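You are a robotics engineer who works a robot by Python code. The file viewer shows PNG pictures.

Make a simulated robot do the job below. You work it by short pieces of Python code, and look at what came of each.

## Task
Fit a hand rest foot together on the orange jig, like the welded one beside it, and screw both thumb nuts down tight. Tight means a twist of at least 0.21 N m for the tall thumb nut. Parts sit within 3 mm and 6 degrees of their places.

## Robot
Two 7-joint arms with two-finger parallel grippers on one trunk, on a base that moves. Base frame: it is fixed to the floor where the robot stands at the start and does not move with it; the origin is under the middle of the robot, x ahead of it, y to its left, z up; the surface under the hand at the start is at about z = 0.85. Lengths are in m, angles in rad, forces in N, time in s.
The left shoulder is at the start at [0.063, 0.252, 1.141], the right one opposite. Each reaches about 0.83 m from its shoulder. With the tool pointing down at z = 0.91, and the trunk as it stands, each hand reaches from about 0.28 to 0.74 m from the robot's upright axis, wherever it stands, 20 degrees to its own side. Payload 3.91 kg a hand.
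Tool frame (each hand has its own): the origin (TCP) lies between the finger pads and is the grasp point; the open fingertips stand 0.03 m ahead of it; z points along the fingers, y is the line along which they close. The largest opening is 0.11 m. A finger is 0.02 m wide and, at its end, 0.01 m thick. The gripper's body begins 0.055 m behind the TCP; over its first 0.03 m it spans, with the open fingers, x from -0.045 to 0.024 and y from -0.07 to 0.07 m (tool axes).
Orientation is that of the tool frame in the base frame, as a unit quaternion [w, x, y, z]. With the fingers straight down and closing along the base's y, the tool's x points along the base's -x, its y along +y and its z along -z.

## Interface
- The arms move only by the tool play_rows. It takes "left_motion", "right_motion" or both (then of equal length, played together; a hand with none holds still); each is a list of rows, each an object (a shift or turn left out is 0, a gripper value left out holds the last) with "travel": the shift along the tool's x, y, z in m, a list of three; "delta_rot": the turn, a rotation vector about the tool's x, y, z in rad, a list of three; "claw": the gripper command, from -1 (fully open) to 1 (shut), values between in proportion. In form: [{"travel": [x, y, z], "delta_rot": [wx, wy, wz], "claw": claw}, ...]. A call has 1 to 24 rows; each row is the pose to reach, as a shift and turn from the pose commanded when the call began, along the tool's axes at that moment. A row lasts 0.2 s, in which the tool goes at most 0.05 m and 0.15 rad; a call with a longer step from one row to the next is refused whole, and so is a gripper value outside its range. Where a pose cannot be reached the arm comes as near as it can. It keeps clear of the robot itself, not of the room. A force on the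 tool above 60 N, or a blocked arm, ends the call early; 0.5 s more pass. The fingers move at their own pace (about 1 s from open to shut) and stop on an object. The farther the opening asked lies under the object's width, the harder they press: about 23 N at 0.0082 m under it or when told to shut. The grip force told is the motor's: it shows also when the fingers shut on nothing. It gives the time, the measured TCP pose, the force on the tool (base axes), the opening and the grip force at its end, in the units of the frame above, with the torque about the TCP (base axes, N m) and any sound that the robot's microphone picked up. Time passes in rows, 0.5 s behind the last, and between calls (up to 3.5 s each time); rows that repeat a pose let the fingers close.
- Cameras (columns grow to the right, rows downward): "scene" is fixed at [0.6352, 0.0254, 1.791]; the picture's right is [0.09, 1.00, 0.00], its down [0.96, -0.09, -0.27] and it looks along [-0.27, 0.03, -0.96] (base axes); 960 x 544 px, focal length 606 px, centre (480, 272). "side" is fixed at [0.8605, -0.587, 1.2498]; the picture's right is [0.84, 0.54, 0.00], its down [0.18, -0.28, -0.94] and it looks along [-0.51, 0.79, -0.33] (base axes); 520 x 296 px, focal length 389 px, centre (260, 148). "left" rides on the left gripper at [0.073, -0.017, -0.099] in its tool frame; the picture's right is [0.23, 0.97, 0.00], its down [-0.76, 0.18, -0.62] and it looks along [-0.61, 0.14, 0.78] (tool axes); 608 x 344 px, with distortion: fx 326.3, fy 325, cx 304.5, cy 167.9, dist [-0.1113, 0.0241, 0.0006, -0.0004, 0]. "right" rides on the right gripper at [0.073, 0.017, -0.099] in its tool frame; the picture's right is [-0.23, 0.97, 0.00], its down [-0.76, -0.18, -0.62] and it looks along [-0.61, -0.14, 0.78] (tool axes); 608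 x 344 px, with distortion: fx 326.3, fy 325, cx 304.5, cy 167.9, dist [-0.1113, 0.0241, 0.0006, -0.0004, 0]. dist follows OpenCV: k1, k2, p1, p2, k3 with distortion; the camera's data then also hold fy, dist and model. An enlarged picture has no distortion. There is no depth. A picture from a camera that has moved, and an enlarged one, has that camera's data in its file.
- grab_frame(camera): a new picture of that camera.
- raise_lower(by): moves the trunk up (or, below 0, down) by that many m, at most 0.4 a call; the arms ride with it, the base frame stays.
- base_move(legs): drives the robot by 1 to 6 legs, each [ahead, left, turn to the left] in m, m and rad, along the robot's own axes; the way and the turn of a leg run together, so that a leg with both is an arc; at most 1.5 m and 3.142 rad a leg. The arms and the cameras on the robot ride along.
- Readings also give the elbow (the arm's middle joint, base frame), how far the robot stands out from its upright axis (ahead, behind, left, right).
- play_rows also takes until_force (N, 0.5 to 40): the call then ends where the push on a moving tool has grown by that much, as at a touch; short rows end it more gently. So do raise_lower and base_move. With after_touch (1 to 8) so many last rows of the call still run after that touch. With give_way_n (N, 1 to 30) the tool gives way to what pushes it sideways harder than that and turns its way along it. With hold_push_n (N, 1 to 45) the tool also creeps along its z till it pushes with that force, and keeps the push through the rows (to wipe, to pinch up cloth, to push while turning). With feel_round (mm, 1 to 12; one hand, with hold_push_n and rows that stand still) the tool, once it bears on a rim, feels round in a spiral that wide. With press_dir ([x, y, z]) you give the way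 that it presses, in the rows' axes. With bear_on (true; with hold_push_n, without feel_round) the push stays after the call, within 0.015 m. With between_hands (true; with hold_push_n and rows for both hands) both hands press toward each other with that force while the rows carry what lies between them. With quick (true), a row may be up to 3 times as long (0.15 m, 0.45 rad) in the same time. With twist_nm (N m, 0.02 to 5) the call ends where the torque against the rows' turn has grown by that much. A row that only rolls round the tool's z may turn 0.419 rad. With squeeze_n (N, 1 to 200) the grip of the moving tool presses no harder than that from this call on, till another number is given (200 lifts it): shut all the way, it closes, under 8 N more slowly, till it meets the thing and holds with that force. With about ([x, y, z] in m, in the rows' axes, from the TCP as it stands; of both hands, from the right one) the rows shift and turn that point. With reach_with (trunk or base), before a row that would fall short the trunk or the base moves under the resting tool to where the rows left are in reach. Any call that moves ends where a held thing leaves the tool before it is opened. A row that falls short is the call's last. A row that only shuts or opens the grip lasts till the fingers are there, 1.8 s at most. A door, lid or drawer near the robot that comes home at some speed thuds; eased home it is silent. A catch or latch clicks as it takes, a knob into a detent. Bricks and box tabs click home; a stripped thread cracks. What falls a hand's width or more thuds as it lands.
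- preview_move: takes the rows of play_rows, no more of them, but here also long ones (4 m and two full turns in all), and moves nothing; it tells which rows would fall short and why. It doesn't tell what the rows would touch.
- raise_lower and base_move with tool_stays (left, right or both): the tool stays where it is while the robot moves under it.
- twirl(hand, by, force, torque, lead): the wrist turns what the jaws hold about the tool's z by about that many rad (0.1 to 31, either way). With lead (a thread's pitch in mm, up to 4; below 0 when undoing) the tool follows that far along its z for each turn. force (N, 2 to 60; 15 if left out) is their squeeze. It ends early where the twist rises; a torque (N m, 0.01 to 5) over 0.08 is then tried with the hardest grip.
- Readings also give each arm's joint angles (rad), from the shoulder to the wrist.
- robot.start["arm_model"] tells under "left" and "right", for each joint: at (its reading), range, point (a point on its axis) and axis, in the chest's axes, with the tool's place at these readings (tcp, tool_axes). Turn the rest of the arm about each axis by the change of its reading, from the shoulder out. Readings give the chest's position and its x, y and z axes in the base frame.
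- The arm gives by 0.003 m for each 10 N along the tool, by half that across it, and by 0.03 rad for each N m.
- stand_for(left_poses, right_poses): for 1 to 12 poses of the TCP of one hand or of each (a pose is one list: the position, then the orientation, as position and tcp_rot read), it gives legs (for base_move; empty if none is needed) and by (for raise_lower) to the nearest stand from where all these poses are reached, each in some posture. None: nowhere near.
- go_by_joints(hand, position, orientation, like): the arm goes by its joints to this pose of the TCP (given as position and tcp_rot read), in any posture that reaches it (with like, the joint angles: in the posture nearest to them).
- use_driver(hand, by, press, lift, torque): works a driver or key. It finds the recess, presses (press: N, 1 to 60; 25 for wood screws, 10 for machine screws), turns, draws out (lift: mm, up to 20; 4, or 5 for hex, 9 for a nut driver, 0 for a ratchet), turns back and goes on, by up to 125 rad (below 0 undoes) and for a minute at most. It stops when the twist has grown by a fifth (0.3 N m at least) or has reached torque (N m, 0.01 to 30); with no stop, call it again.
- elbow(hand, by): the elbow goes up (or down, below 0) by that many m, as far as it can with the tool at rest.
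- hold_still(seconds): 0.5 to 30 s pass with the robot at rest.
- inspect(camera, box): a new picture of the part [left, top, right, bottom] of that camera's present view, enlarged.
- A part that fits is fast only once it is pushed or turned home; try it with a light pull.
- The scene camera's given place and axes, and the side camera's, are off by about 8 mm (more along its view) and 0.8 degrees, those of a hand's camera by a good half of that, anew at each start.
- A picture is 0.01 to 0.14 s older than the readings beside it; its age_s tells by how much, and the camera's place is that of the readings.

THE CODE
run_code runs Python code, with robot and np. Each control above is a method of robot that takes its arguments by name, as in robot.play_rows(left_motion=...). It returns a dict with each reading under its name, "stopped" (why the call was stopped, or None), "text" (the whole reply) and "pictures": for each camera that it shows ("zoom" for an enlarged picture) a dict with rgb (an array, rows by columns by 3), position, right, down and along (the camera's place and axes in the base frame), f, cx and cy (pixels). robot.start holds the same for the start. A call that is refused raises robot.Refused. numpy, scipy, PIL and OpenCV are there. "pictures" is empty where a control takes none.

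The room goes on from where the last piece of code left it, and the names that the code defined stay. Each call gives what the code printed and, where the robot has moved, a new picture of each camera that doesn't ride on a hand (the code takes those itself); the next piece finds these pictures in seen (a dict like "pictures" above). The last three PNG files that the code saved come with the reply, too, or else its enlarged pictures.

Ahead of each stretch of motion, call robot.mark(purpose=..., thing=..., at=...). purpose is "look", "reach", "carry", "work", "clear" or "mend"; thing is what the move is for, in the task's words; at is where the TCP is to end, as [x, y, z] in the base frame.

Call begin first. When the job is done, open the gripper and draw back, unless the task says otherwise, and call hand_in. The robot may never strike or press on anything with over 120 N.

Request:
begin()

```text
The code runs in /workdir/runs/start0.
time_s: 0.0
left_position: [0.4841, 0.2114, 1.1005]
left_tcp_rot: [-0.001, 0.001, 1.0, -0.002]
left_wrist_force: [-0.4, -0.2, -0.3]
left_torque: [-0.01, 0.01, -0.03]
left_opening: 0.11
left_gripper_force: 0.1
left_joint angles: [2.037, 0.703, -1.122, 1.785, 1.681, -2.011, 1.11]
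left_elbow: [0.3323, 0.4492, 1.1528]
right_position: [0.3975, -0.1682, 1.1865]
right_tcp_rot: [0.001, 0.0, 1.0, 0.001]
right_wrist_force: [-0.5, 0.1, -0.3]
right_torque: [0.02, 0.01, 0.0]
right_opening: 0.1102
right_gripper_force: 0.2
right_joint angles: [2.325, 0.656, -1.171, 1.916, -1.119, 2.011, -1.731]
right_elbow: [0.3274, -0.4332, 1.2329]
trunk travel left (down, up): [-0.404, 0.11]
robot x, y, heading: [0.0028, 0.0023, -0.003]
stands out: [0.534, 0.289, 0.523, 0.506]
chest position: [0.0444, 0.0007, 1.1498]
chest axes: [[0.8957, 0.0, -0.4446], [0.0, 1.0, 0.0], [0.4446, 0.0, 0.8957]]
at 0 s; pictures: scene, side
```

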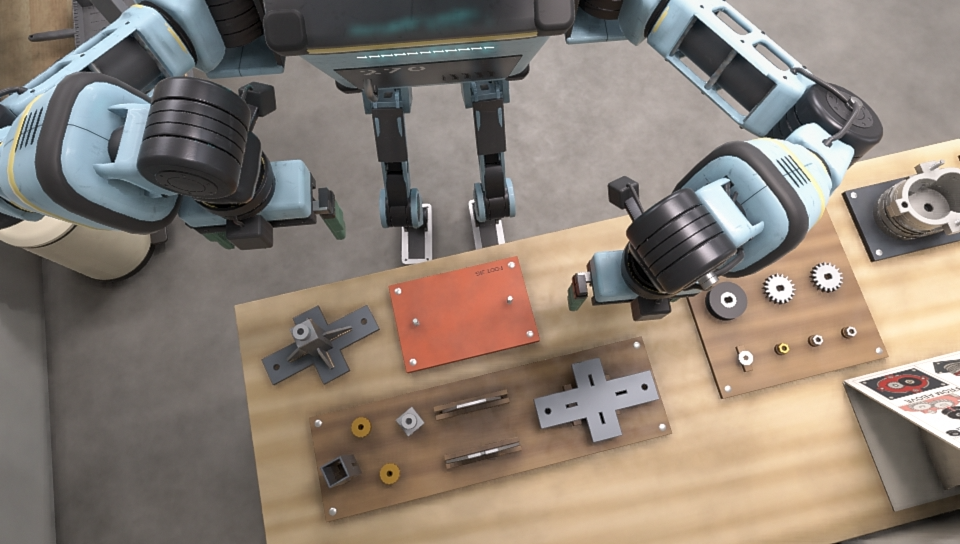

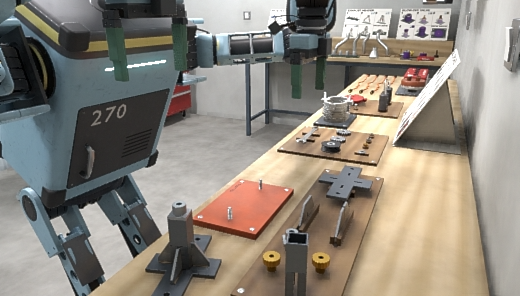

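```python
from PIL import Image
import json
print(robot.start.keys())
print({k:(v if k!='rgb' else v.shape) for k,v in robot.start['pictures']['scene'].items()})
print({k:(v if k!='rgb' else v.shape) for k,v in robot.start['pictures']['side'].items()})
print(robot.start['arm_model'])
def zoom(cam,box,name):
    r=robot.inspect(camera=cam,box=box)
    p=r['pictures']['zoom']
    Image.fromarray(p['rgb']).save(name)
    return p
z1=zoom('scene',[250,285,410,395],'z1.png')
print({k:(v if k!='rgb' else v.shape) for k,v in z1.items()})
z2=zoom('scene',[305,385,465,505],'z2.png')
z3=zoom('scene',[420,370,560,480],'z3.png')
```

```text
dict_keys(['stopped', 'text', 'time_s', 'left_position', 'left_tcp_rot', 'left_wrist_force', 'left_torque', 'left_opening', 'left_gripper_force', 'left_joint angles', 'left_elbow', 'right_position', 'right_tcp_rot', 'right_wrist_force', 'right_torque', 'right_opening', 'right_gripper_force', 'right_joint angles', 'right_elbow', 'trunk travel left (down, up)', 'robot x, y, heading', 'stands out', 'chest position', 'chest axes', 'pictures', 'arm_model'])
{'position': array([0.6352, 0.0254, 1.791 ]), 'right': array([0.0933, 0.9956, 0.    ]), 'down': array([ 0.9577, -0.0897, -0.2734]), 'along': array([-0.2722,  0.0255, -0.9619]), 'f': 606.2, 'cx': 480.0, 'cy': 272.0, 'age_s': 0.06, 'rgb': (544, 960, 3)}
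{'position': array([ 0.8605, -0.587 ,  1.2498]), 'right': array([0.8408, 0.5413, 0.    ]), 'down': array([ 0.1812, -0.2815, -0.9423]), 'along': array([-0.5101,  0.7923, -0.3348]), 'f': 389.1, 'cx': 260.0, 'cy': 148.0, 'age_s': 0.105, 'rgb': (296, 520, 3)}
{'left': {'at': [2.03697, 0.7025, -1.1219, 1.78617, 1.68058, -2.0101, 1.11003], 'range': [[-1.15192, 2.96706], [-0.40143, 2.56563], [-2.56563, 2.56563], [0.03491, 2.51327], [-2.86234, 2.86234], [-2.00713, 2.00713], [-3.00197, 3.00197]], 'point': [[0.02, 0.182, 0.0], [0.02, 0.252, 0.0], [0.0881, 0.3165, 0.0343], [0.2566, 0.4464, 0.1337], [0.2956, 0.3813, 0.203], [0.3314, 0.2121, 0.3202], [0.3558, 0.212, 0.2709]], 'axis': [[0.0, -1.0, 0.0], [-0.4495, 0.0, 0.8933], [-0.6818, -0.6461, -0.3431], [0.6554, -0.3312, -0.6788], [-0.1717, 0.8099, -0.5609], [-0.8029, -0.445, -0.3967], [-0.4437, 0.0016, 0.8962]], 'slides': [False, False, False, False, False, False, False], 'tcp': [0.4157, 0.2118, 0.1499], 'tool_axes': [[-0.8962, -0.0003, -0.4437], [0.0004, 1.0, -0.0015], [0.4437, -0.0016, -0.8962]]}, 'right': {'at': [2.32513, 0.65677, -1.17077, 1.91637, -1.11806, 2.00992, -1.73067], 'range': [[-1.15192, 2.96706], [-0.40143, 2.56563], [-2.56563, 2.56563], [0.03491, 2.51327], [-2.86234, 2.86234], [-2.00713, 2.00713], [-3.00197, 3.00197]], 'point': [[0.02, -0.182, 0.0], [0.02, -0.252, 0.0], [0.0776, -0.313, 0.0541], [0.2164, -0.4333, 0.2006], [0.2281, -0.3553, 0.2665], [0.2154, -0.1688, 0.3596], [0.24, -0.1687, 0.3104]], 'axis': [[0.0, -1.0, 0.0], [0.6848, 0.0, -0.7287], [0.5771, -0.6106, 0.5423], [-0.804, -0.3085, 0.5084], [-0.0608, 0.8931, 0.4457], [-0.8836, 0.1595, -0.4402], [0.4461, 0.001, -0.895]], 'slides': [False, False, False, False, False, False, False], 'tcp': [0.3002, -0.1686, 0.1895], 'tool_axes': [[-0.895, 0.0003, -0.4461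], [-0.0002, 1.0, 0.001], [0.4461, 0.001, -0.895]]}}
{'position': array([0.6352, 0.0254, 1.791 ]), 'right': array([0.0933, 0.9956, 0.    ]), 'down': array([ 0.9577, -0.0897, -0.2734]), 'along': array([-0.2722,  0.0255, -0.9619]), 'f': 2998.1, 'cx': 1221.8, 'cy': -64.3, 'age_s': 0.06, 'rgb': (544, 960, 3)}
at 0 s; pictures: z1.png, z2.png, z3.png
```

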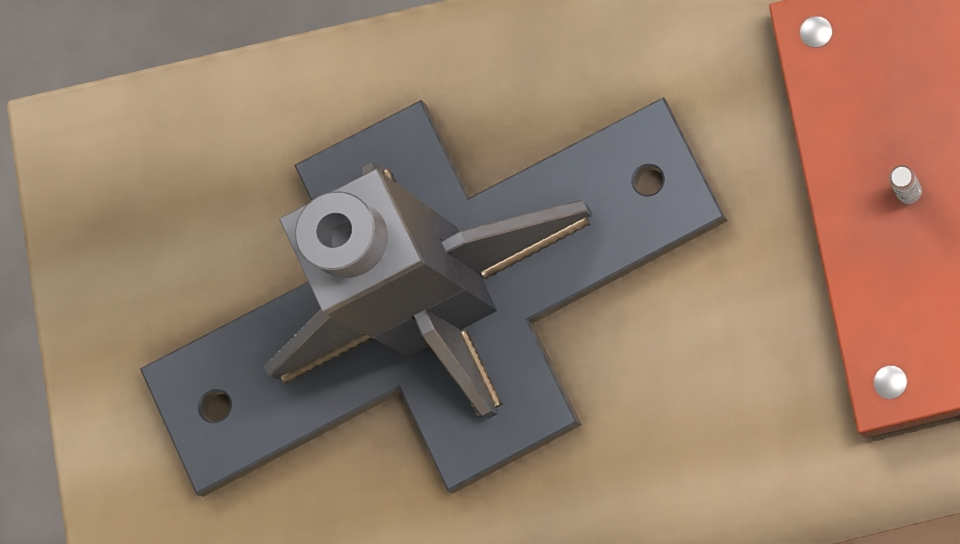

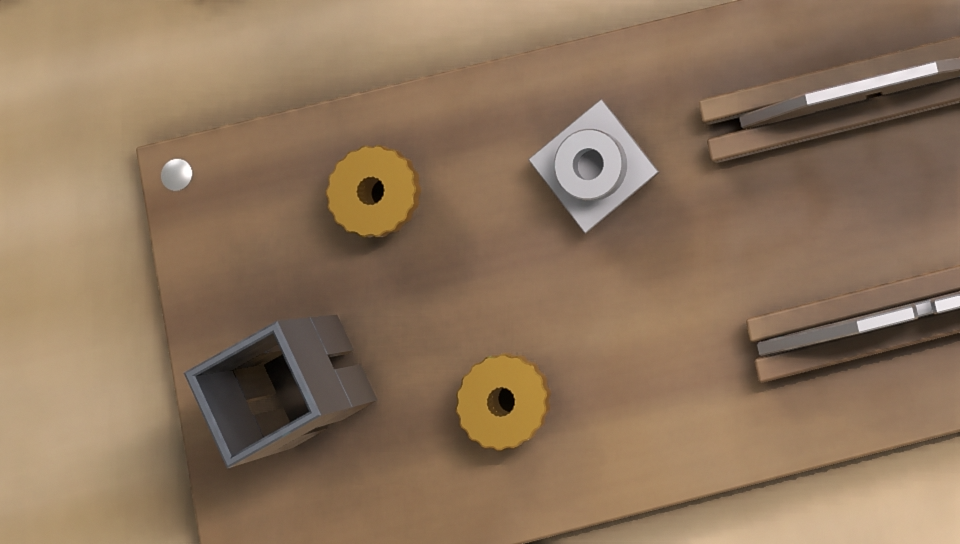

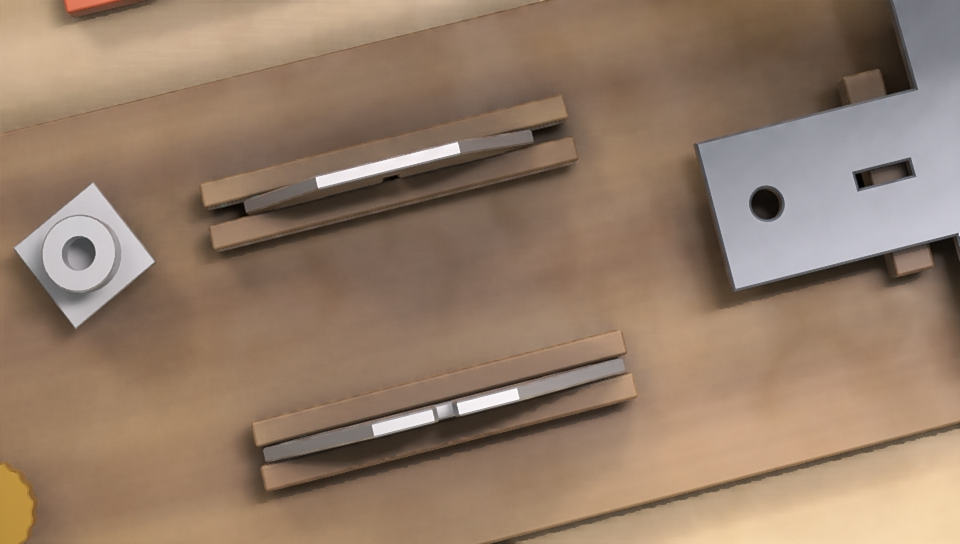

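```python
z4=zoom('scene',[520,345,680,455],'z4.png')
z5=zoom('side',[135,190,245,296],'z5.png')
z6=zoom('side',[245,185,385,296],'z6.png')
```

```text
at 0 s; pictures: z4.png, z5.png, z6.png
```

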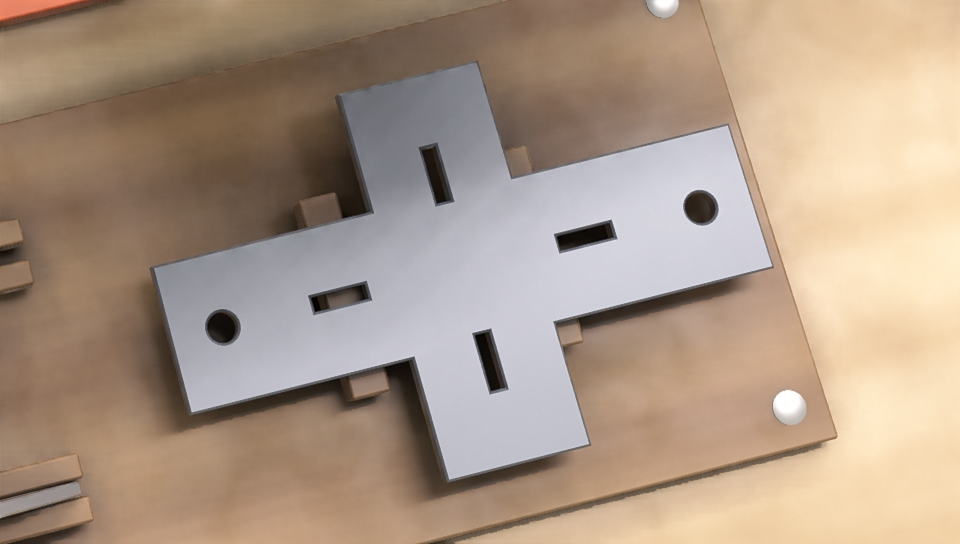

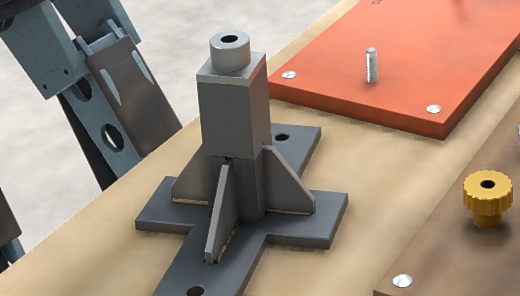

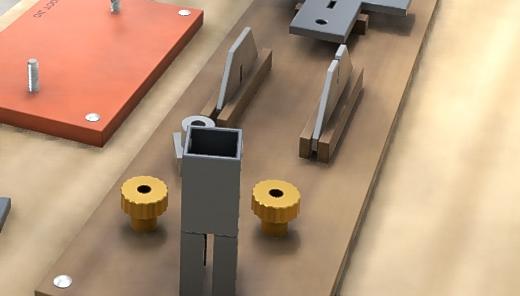

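```python
def zs(cam,box,name,scale=2):
    r=robot.inspect(camera=cam,box=box)
    p=r['pictures']['zoom']
    im=Image.fromarray(p['rgb'])
    if scale!=1: im=im.resize((im.width*scale,im.height*scale),Image.LANCZOS)
    im.save(name)
    return p
z7=zs('side',[285,190,365,250],'z7.png')
z8=zs('side',[310,160,380,205],'z8.png')
z9=zs('side',[190,175,300,240],'z9.png')
```

```text
at 0 s; pictures: z7.png, z8.png, z9.png
```

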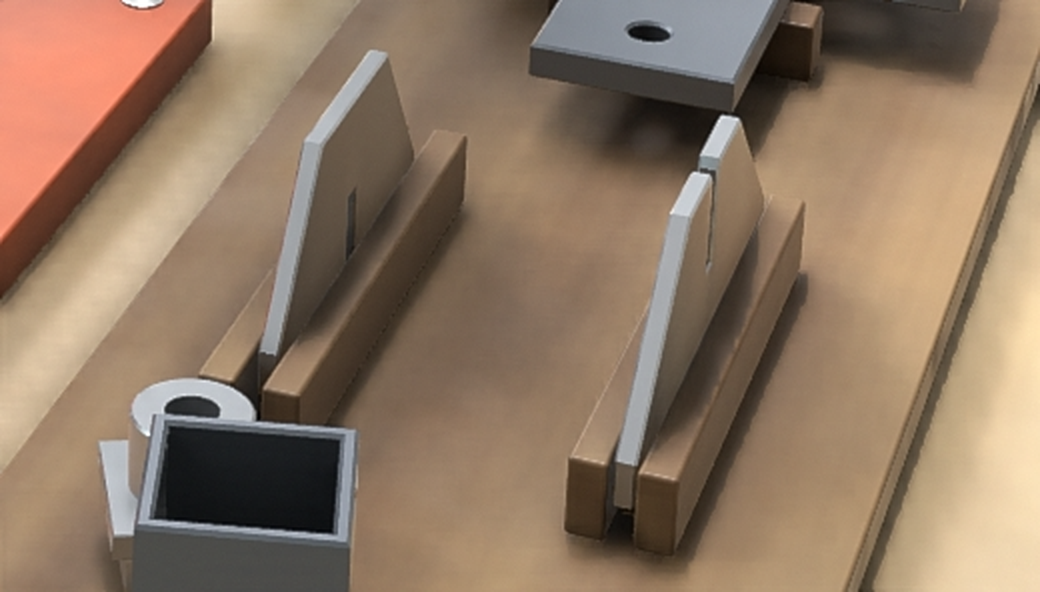

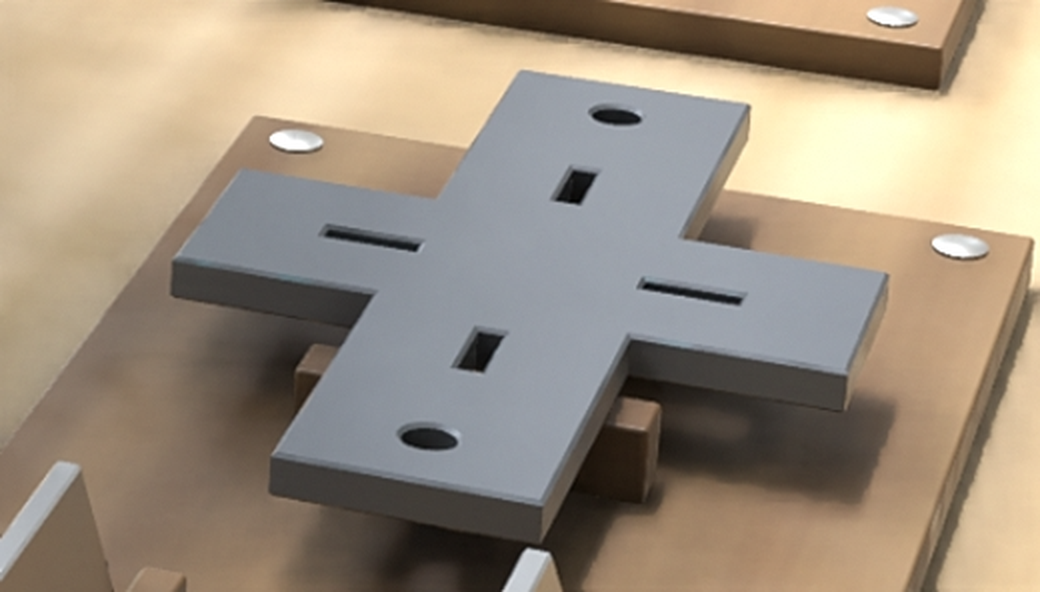

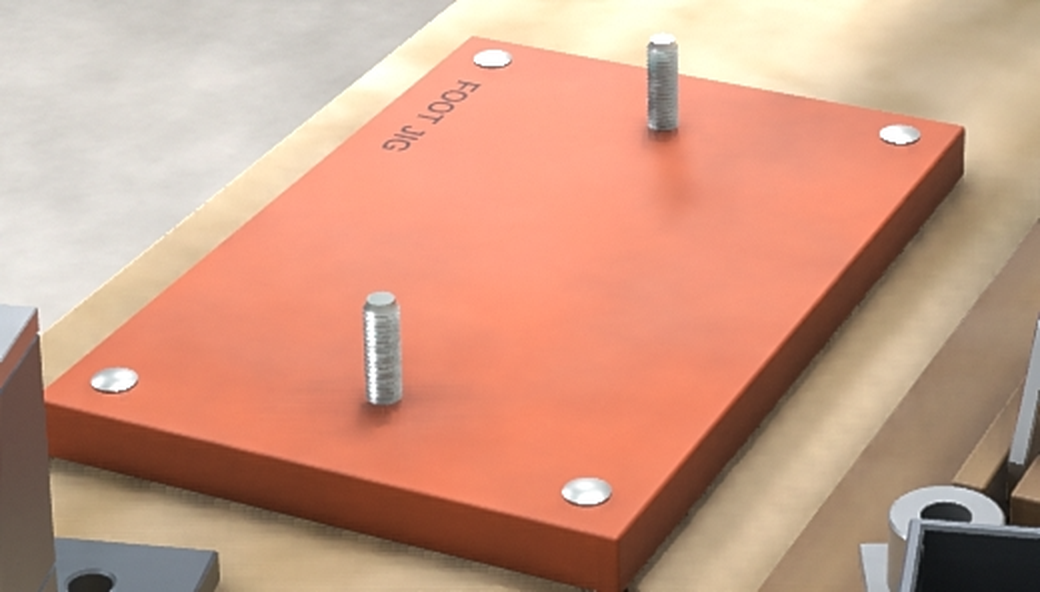

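```python
z10=zs('side',[255,222,340,296],'z10.png')
L0=robot.grab_frame(camera='left')['pictures']['left']
R0=robot.grab_frame(camera='right')['pictures']['right']
print({k:(v if k!='rgb' else v.shape) for k,v in L0.items()})
print({k:(v if k!='rgb' else v.shape) for k,v in R0.items()})
Image.fromarray(L0['rgb']).resize((1216,688),Image.LANCZOS).save('l0.png')
Image.fromarray(R0['rgb']).resize((1216,688),Image.LANCZOS).save('r0.png')
```

```text
{'position': array([0.4115, 0.1937, 1.1979]), 'right': array([-0.2265,  0.974 , -0.0026]), 'down': array([0.7621, 0.1789, 0.6222]), 'along': array([ 0.6065,  0.139 , -0.7828]), 'f': 326.3, 'cx': 304.5, 'cy': 167.9, 'fy': 325.0, 'dist': array([-0.1113,  0.0241,  0.0006, -0.0004,  0.    ]), 'model': 'radial', 'age_s': 0.041, 'rgb': (344, 608, 3)}
{'position': array([ 0.3247, -0.151 ,  1.2852]), 'right': array([2.283e-01, 9.736e-01, 3.000e-04]), 'down': array([ 0.7601, -0.1784,  0.6248]), 'along': array([ 0.6083, -0.1423, -0.7808]), 'f': 326.3, 'cx': 304.5, 'cy': 167.9, 'fy': 325.0, 'dist': array([-0.1113,  0.0241,  0.0006, -0.0004,  0.    ]), 'model': 'radial', 'age_s': 0.029, 'rgb': (344, 608, 3)}
at 0 s; pictures: z10.png, l0.png, r0.png
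```

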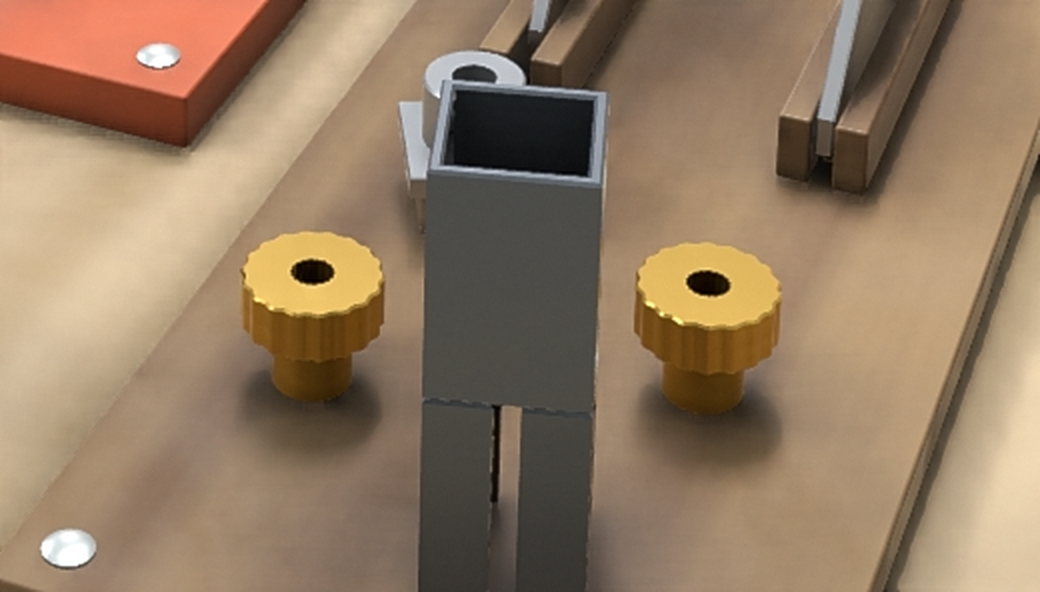

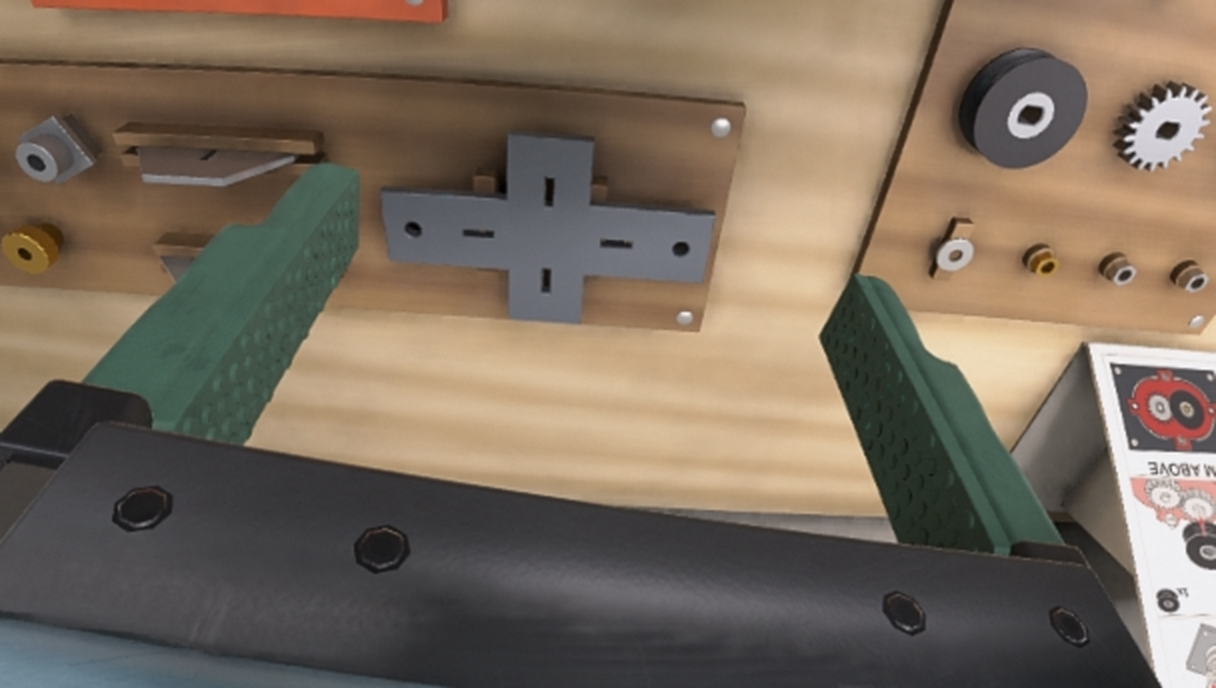

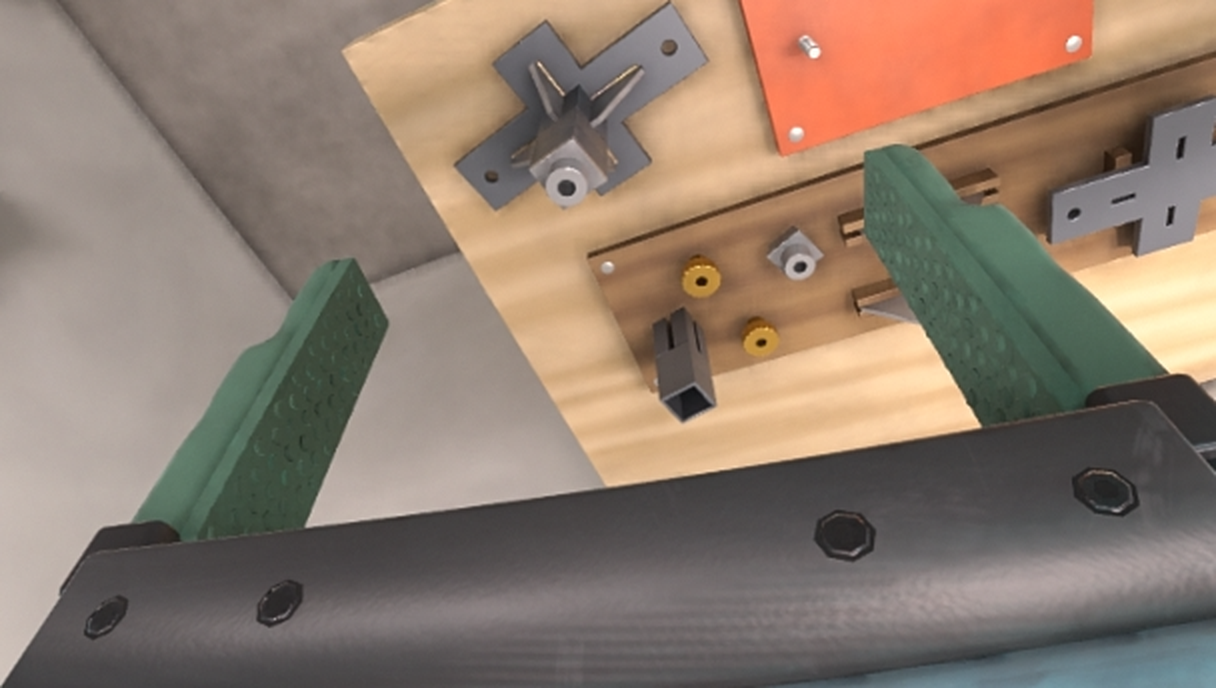

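```python
import time, cv2
from scipy.spatial.transform import Rotation as Rot
from scipy.optimize import least_squares
np.set_printoptions(precision=4,suppress=True,linewidth=160)
SZ={'scene':(960,544),'side':(520,296),'left':(608,344),'right':(608,344)}
views={}
def mosaic(name,cam,box,k=6.0):
    W,H=SZ[cam]; tw,th=W/k,H/k
    l,t,r,b=box
    nx=max(1,int(np.ceil((r-l-tw)/(tw*0.85)-1e-6))+1); ny=max(1,int(np.ceil((b-t-th)/(th*0.85)-1e-6))+1)
    xs=np.linspace(l,r-tw,nx) if nx>1 else [(l+r-tw)/2]; ys=np.linspace(t,b-th,ny) if ny>1 else [(t+b-th)/2]
    tiles=[]
    for y in ys:
        for x in xs:
            x=min(max(x,0),W-tw); y=min(max(y,0),H-th)
            tiles.append(robot.inspect(camera=cam,box=[float(x),float(y),float(x+tw),float(y+th)])['pictures']['zoom'])
    f=float(np.median([p['f'] for p in tiles]))
    x0=min(-p['cx']/p['f'] for p in tiles); x1=max((W-p['cx'])/p['f'] for p in tiles)
    y0=min(-p['cy']/p['f'] for p in tiles); y1=max((H-p['cy'])/p['f'] for p in tiles)
    cx,cy=-x0*f,-y0*f; w,h=int((x1-x0)*f)+1,int((y1-y0)*f)+1
    acc=np.zeros((h,w,3),np.float32); ws=np.zeros((h,w),np.float32)
    wy=np.minimum(np.arange(H)+1,H-np.arange(H)); wx=np.minimum(np.arange(W)+1,W-np.arange(W))
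    wt=np.minimum(np.minimum.outer(wy,wx),30).astype(np.float32)**2
    for p in tiles:
        s=f/p['f']; M=np.array([[s,0,cx-s*p['cx']],[0,s,cy-s*p['cy']]])
        ww=cv2.warpAffine(wt,M,(w,h))
        acc+=cv2.warpAffine(p['rgb'].astype(np.float32),M,(w,h),flags=cv2.INTER_CUBIC,borderMode=cv2.BORDER_REPLICATE)*ww[...,None]; ws+=ww
    img=np.clip(acc/np.maximum(ws,1e-6)[...,None],0,255).astype(np.uint8)
    p=tiles[0]
    v=dict(name=name,cam=cam,rgb=img,f=f,cx=cx,cy=cy,pos=np.array(p['position']),R=ortho(np.array([p['right'],p['down'],p['along']]).T))
    v['tiles']=[{a:b for a,b in q.items() if a!='rgb'} for q in tiles]
    views[name]=v
    return v
def ortho(R):
    u,s,vt=np.linalg.svd(R); return u@vt
t=time.time()
v=mosaic('L0','left',[0,0,400,180],k=4)
print(time.time()-t, v['rgb'].shape)
for q in v['tiles']: print(q)
Image.fromarray(v['rgb']).save('m.png')
```

```text
4.061709403991699 (767, 1654, 3)
{'position': array([0.4115, 0.1937, 1.1979]), 'right': array([-0.2265,  0.974 , -0.0026]), 'down': array([0.7621, 0.1789, 0.6222]), 'along': array([ 0.6065,  0.139 , -0.7828]), 'f': 1075.1, 'cx': 1126.4, 'cy': 625.2, 'age_s': 0.041}
{'position': array([0.4115, 0.1937, 1.1979]), 'right': array([-0.2265,  0.974 , -0.0026]), 'down': array([0.7621, 0.1789, 0.6222]), 'along': array([ 0.6065,  0.139 , -0.7828]), 'f': 1161.4, 'cx': 697.5, 'cy': 640.5, 'age_s': 0.041}
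{'position': array([0.4115, 0.1937, 1.1979]), 'right': array([-0.2265,  0.974 , -0.0026]), 'down': array([0.7621, 0.1789, 0.6222]), 'along': array([ 0.6065,  0.139 , -0.7828]), 'f': 1214.9, 'cx': 227.3, 'cy': 654.1, 'age_s': 0.041}
{'position': array([0.4115, 0.1937, 1.1979]), 'right': array([-0.2265,  0.974 , -0.0026]), 'down': array([0.7621, 0.1789, 0.6222]), 'along': array([ 0.6065,  0.139 , -0.7828]), 'f': 1089.4, 'cx': 1130.2, 'cy': 458.7, 'age_s': 0.041}
{'position': array([0.4115, 0.1937, 1.1979]), 'right': array([-0.2265,  0.974 , -0.0026]), 'down': array([0.7621, 0.1789, 0.6222]), 'along': array([ 0.6065,  0.139 , -0.7828]), 'f': 1218.5, 'cx': 711.3, 'cy': 476.8, 'age_s': 0.041}
{'position': array([0.4115, 0.1937, 1.1979]), 'right': array([-0.2265,  0.974 , -0.0026]), 'down': array([0.7621, 0.1789, 0.6222]), 'along': array([ 0.6065,  0.139 , -0.7828]), 'f': 1259.0, 'cx': 225.8, 'cy': 480.8, 'age_s': 0.041}
{'position': array([0.4115, 0.1937, 1.1979]), 'right': array([-0.2265,  0.974 , -0.0026]), 'down': array([0.7621, 0.1789, 0.6222]), 'along': array([ 0.6065,  0.139 , -0.7828]), 'f': 1103.4, 'cx': 1136.0, 'cy': 289.4, 'age_s': 0.041}
{'position': array([0.4115, 0.1937, 1.1979]), 'right': array([-0.2265,  0.974 , -0.0026]), 'down': array([0.7621, 0.1789, 0.6222]), 'along': array([ 0.6065,  0.139 , -0.7828]), 'f': 1245.9, 'cx': 716.9, 'cy': 296.5, 'age_s': 0.041}
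{'position': array([0.4115, 0.1937, 1.1979]), 'right': array([-0.2265,  0.974 , -0.0026]), 'down': array([0.7621, 0.1789, 0.6222]), 'along': array([ 0.6065,  0.139 , -0.7828]), 'f': 1285.7, 'cx': 225.1, 'cy': 297.1, 'age_s': 0.041}
at 0 s; pictures: m.png
```

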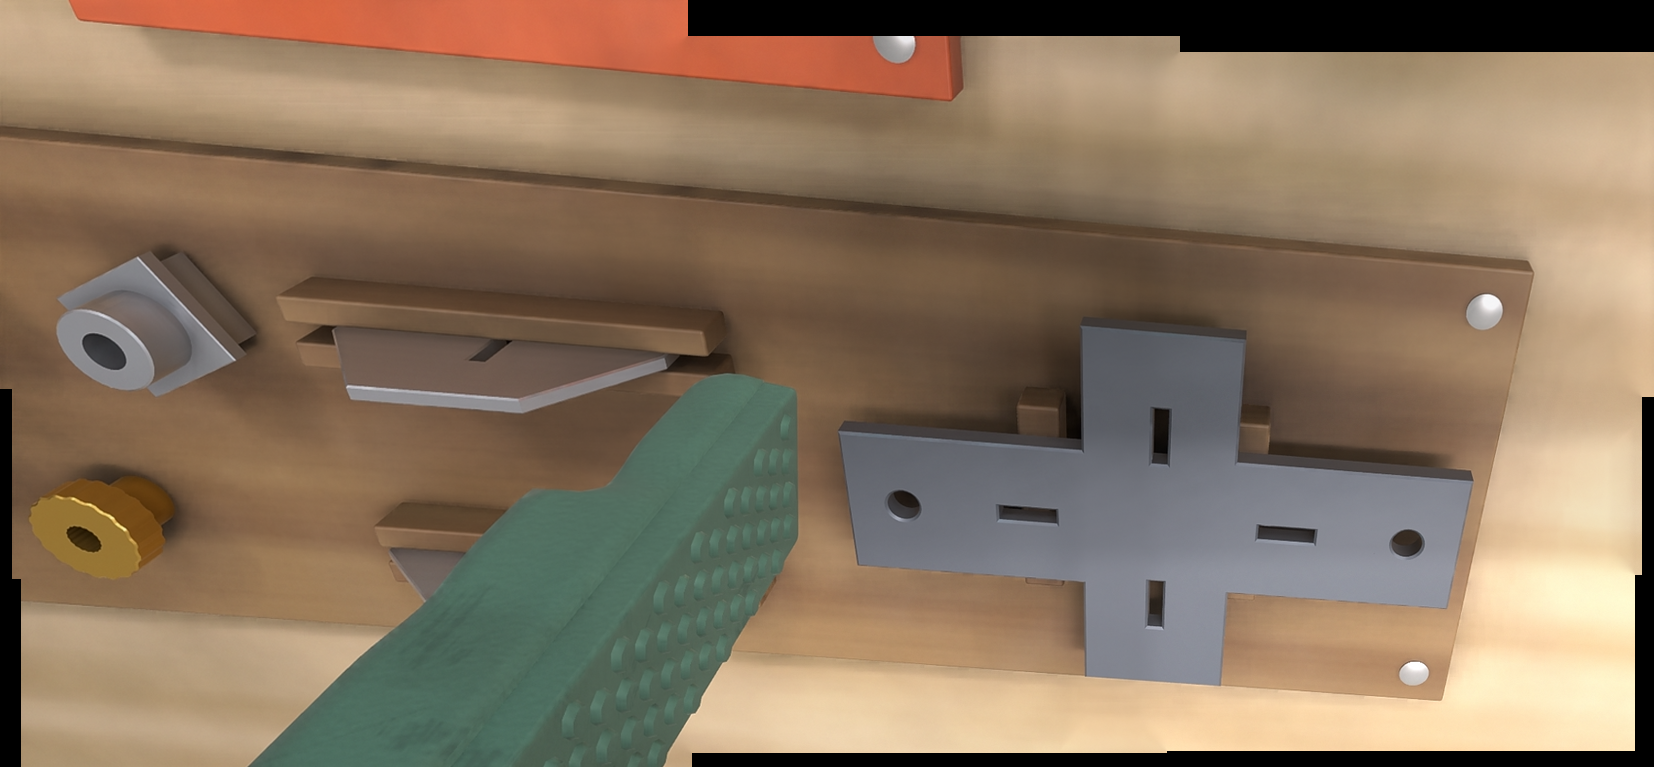

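```python
t=time.time()
v=mosaic('S0','scene',[250,245,680,530],k=5); print(v['rgb'].shape); Image.fromarray(v['rgb']).save('S0.png')
v=mosaic('D0','side',[135,155,395,296],k=6); print(v['rgb'].shape); Image.fromarray(v['rgb']).save('D0.png')
v=mosaic('R0','right',[140,0,608,220],k=4); print(v['rgb'].shape); Image.fromarray(v['rgb']).save('R0.png')
print(time.time()-t)
```

```text
(1426, 2151, 3)
(847, 1561, 3)
(935, 1940, 3)
20.89308762550354
at 0 s; pictures: D0.png, R0.png
```

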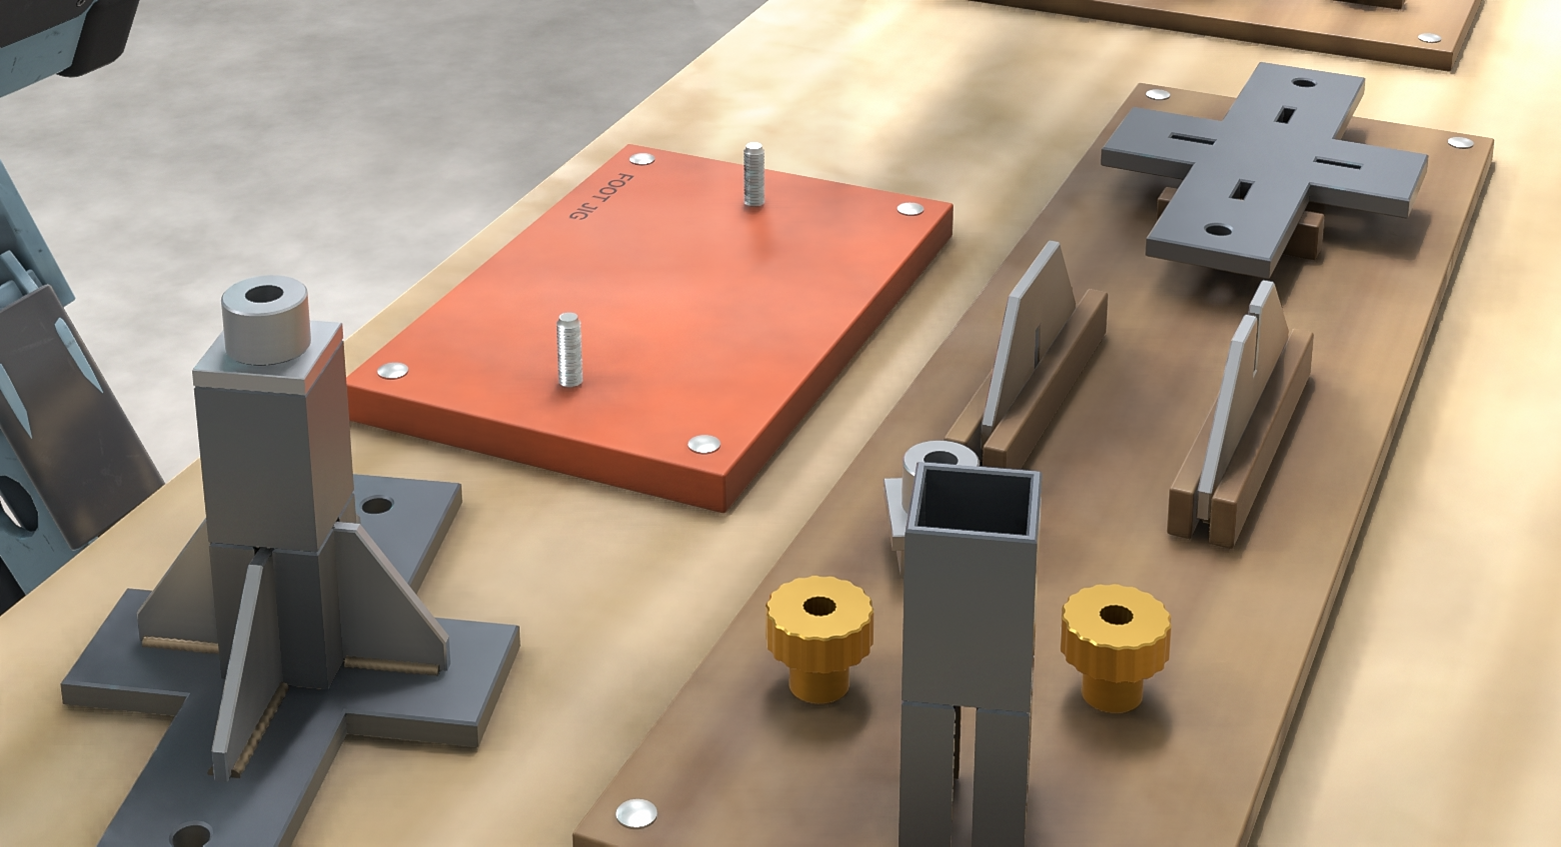

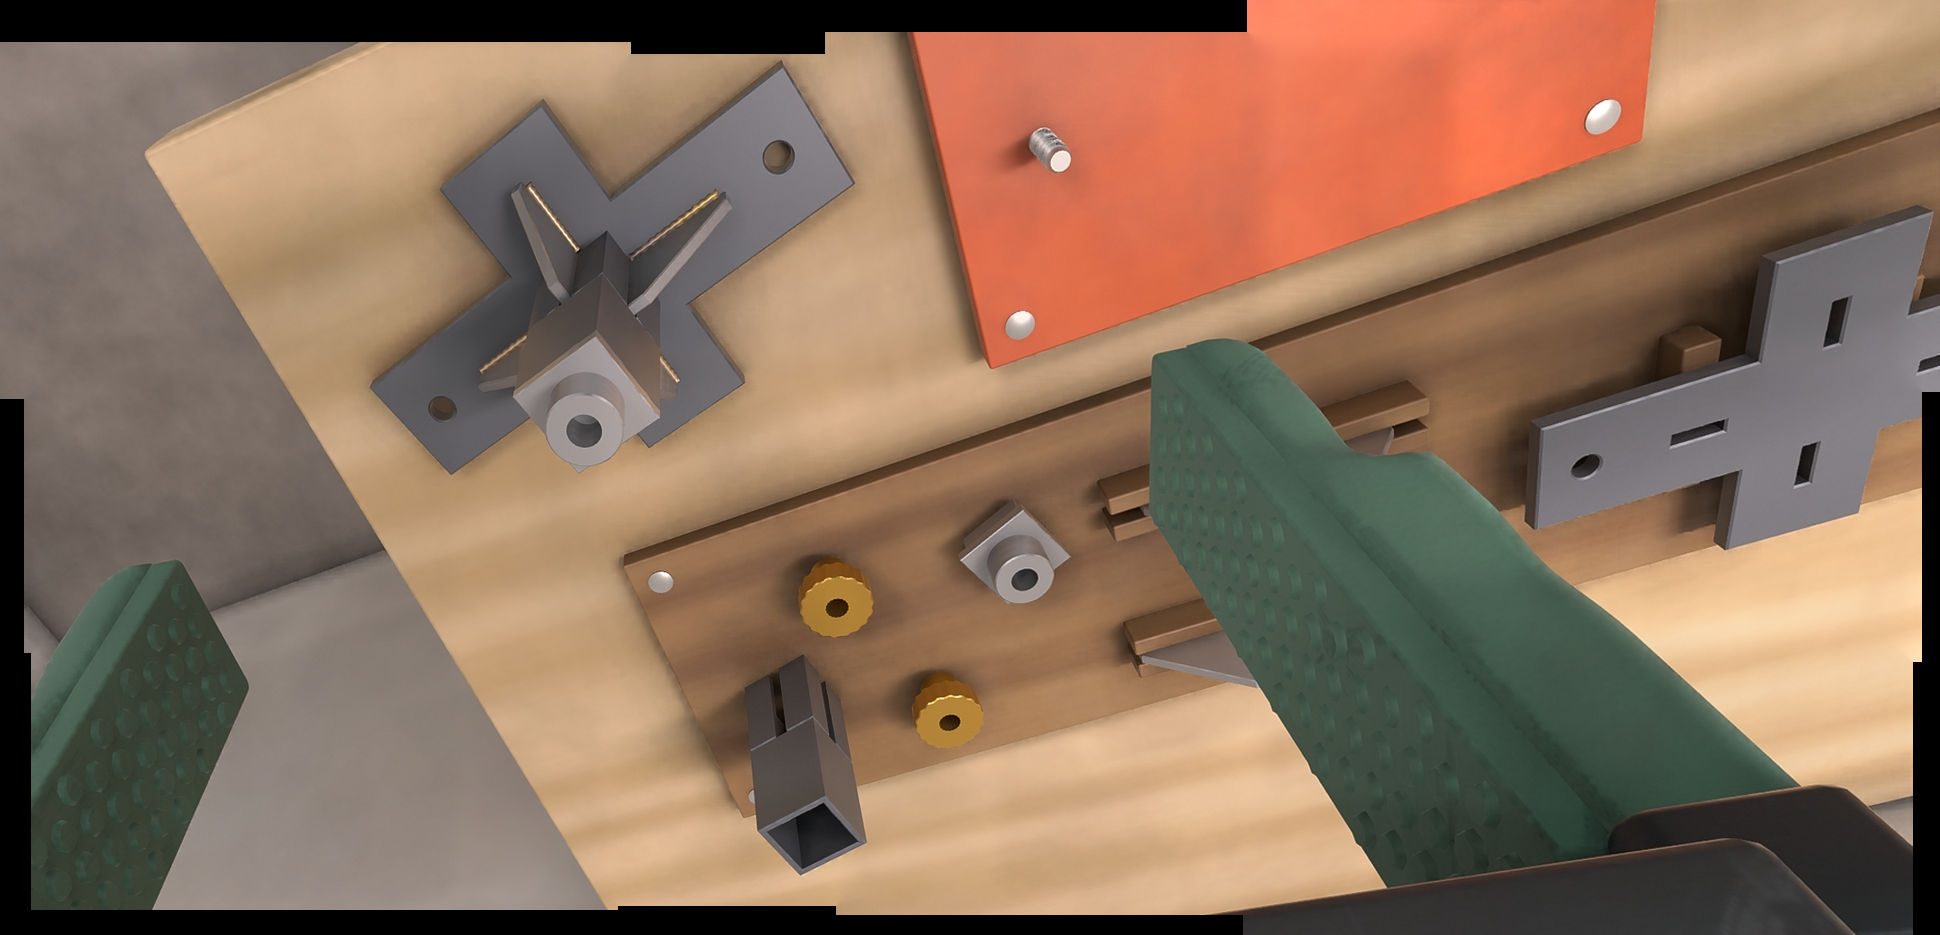

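```python
im=views['S0']['rgb']
Image.fromarray(im[0:750,0:1500]).save('a.png')
Image.fromarray(im[700:1426,200:1500]).save('b.png')
Image.fromarray(im[400:1100,1300:2151]).save('c.png')
print(views['S0']['f'],views['S0']['cx'],views['S0']['cy'])
```

```text
3031.2 1150.0 135.0
at 0 s; pictures: a.png, b.png, c.png
```

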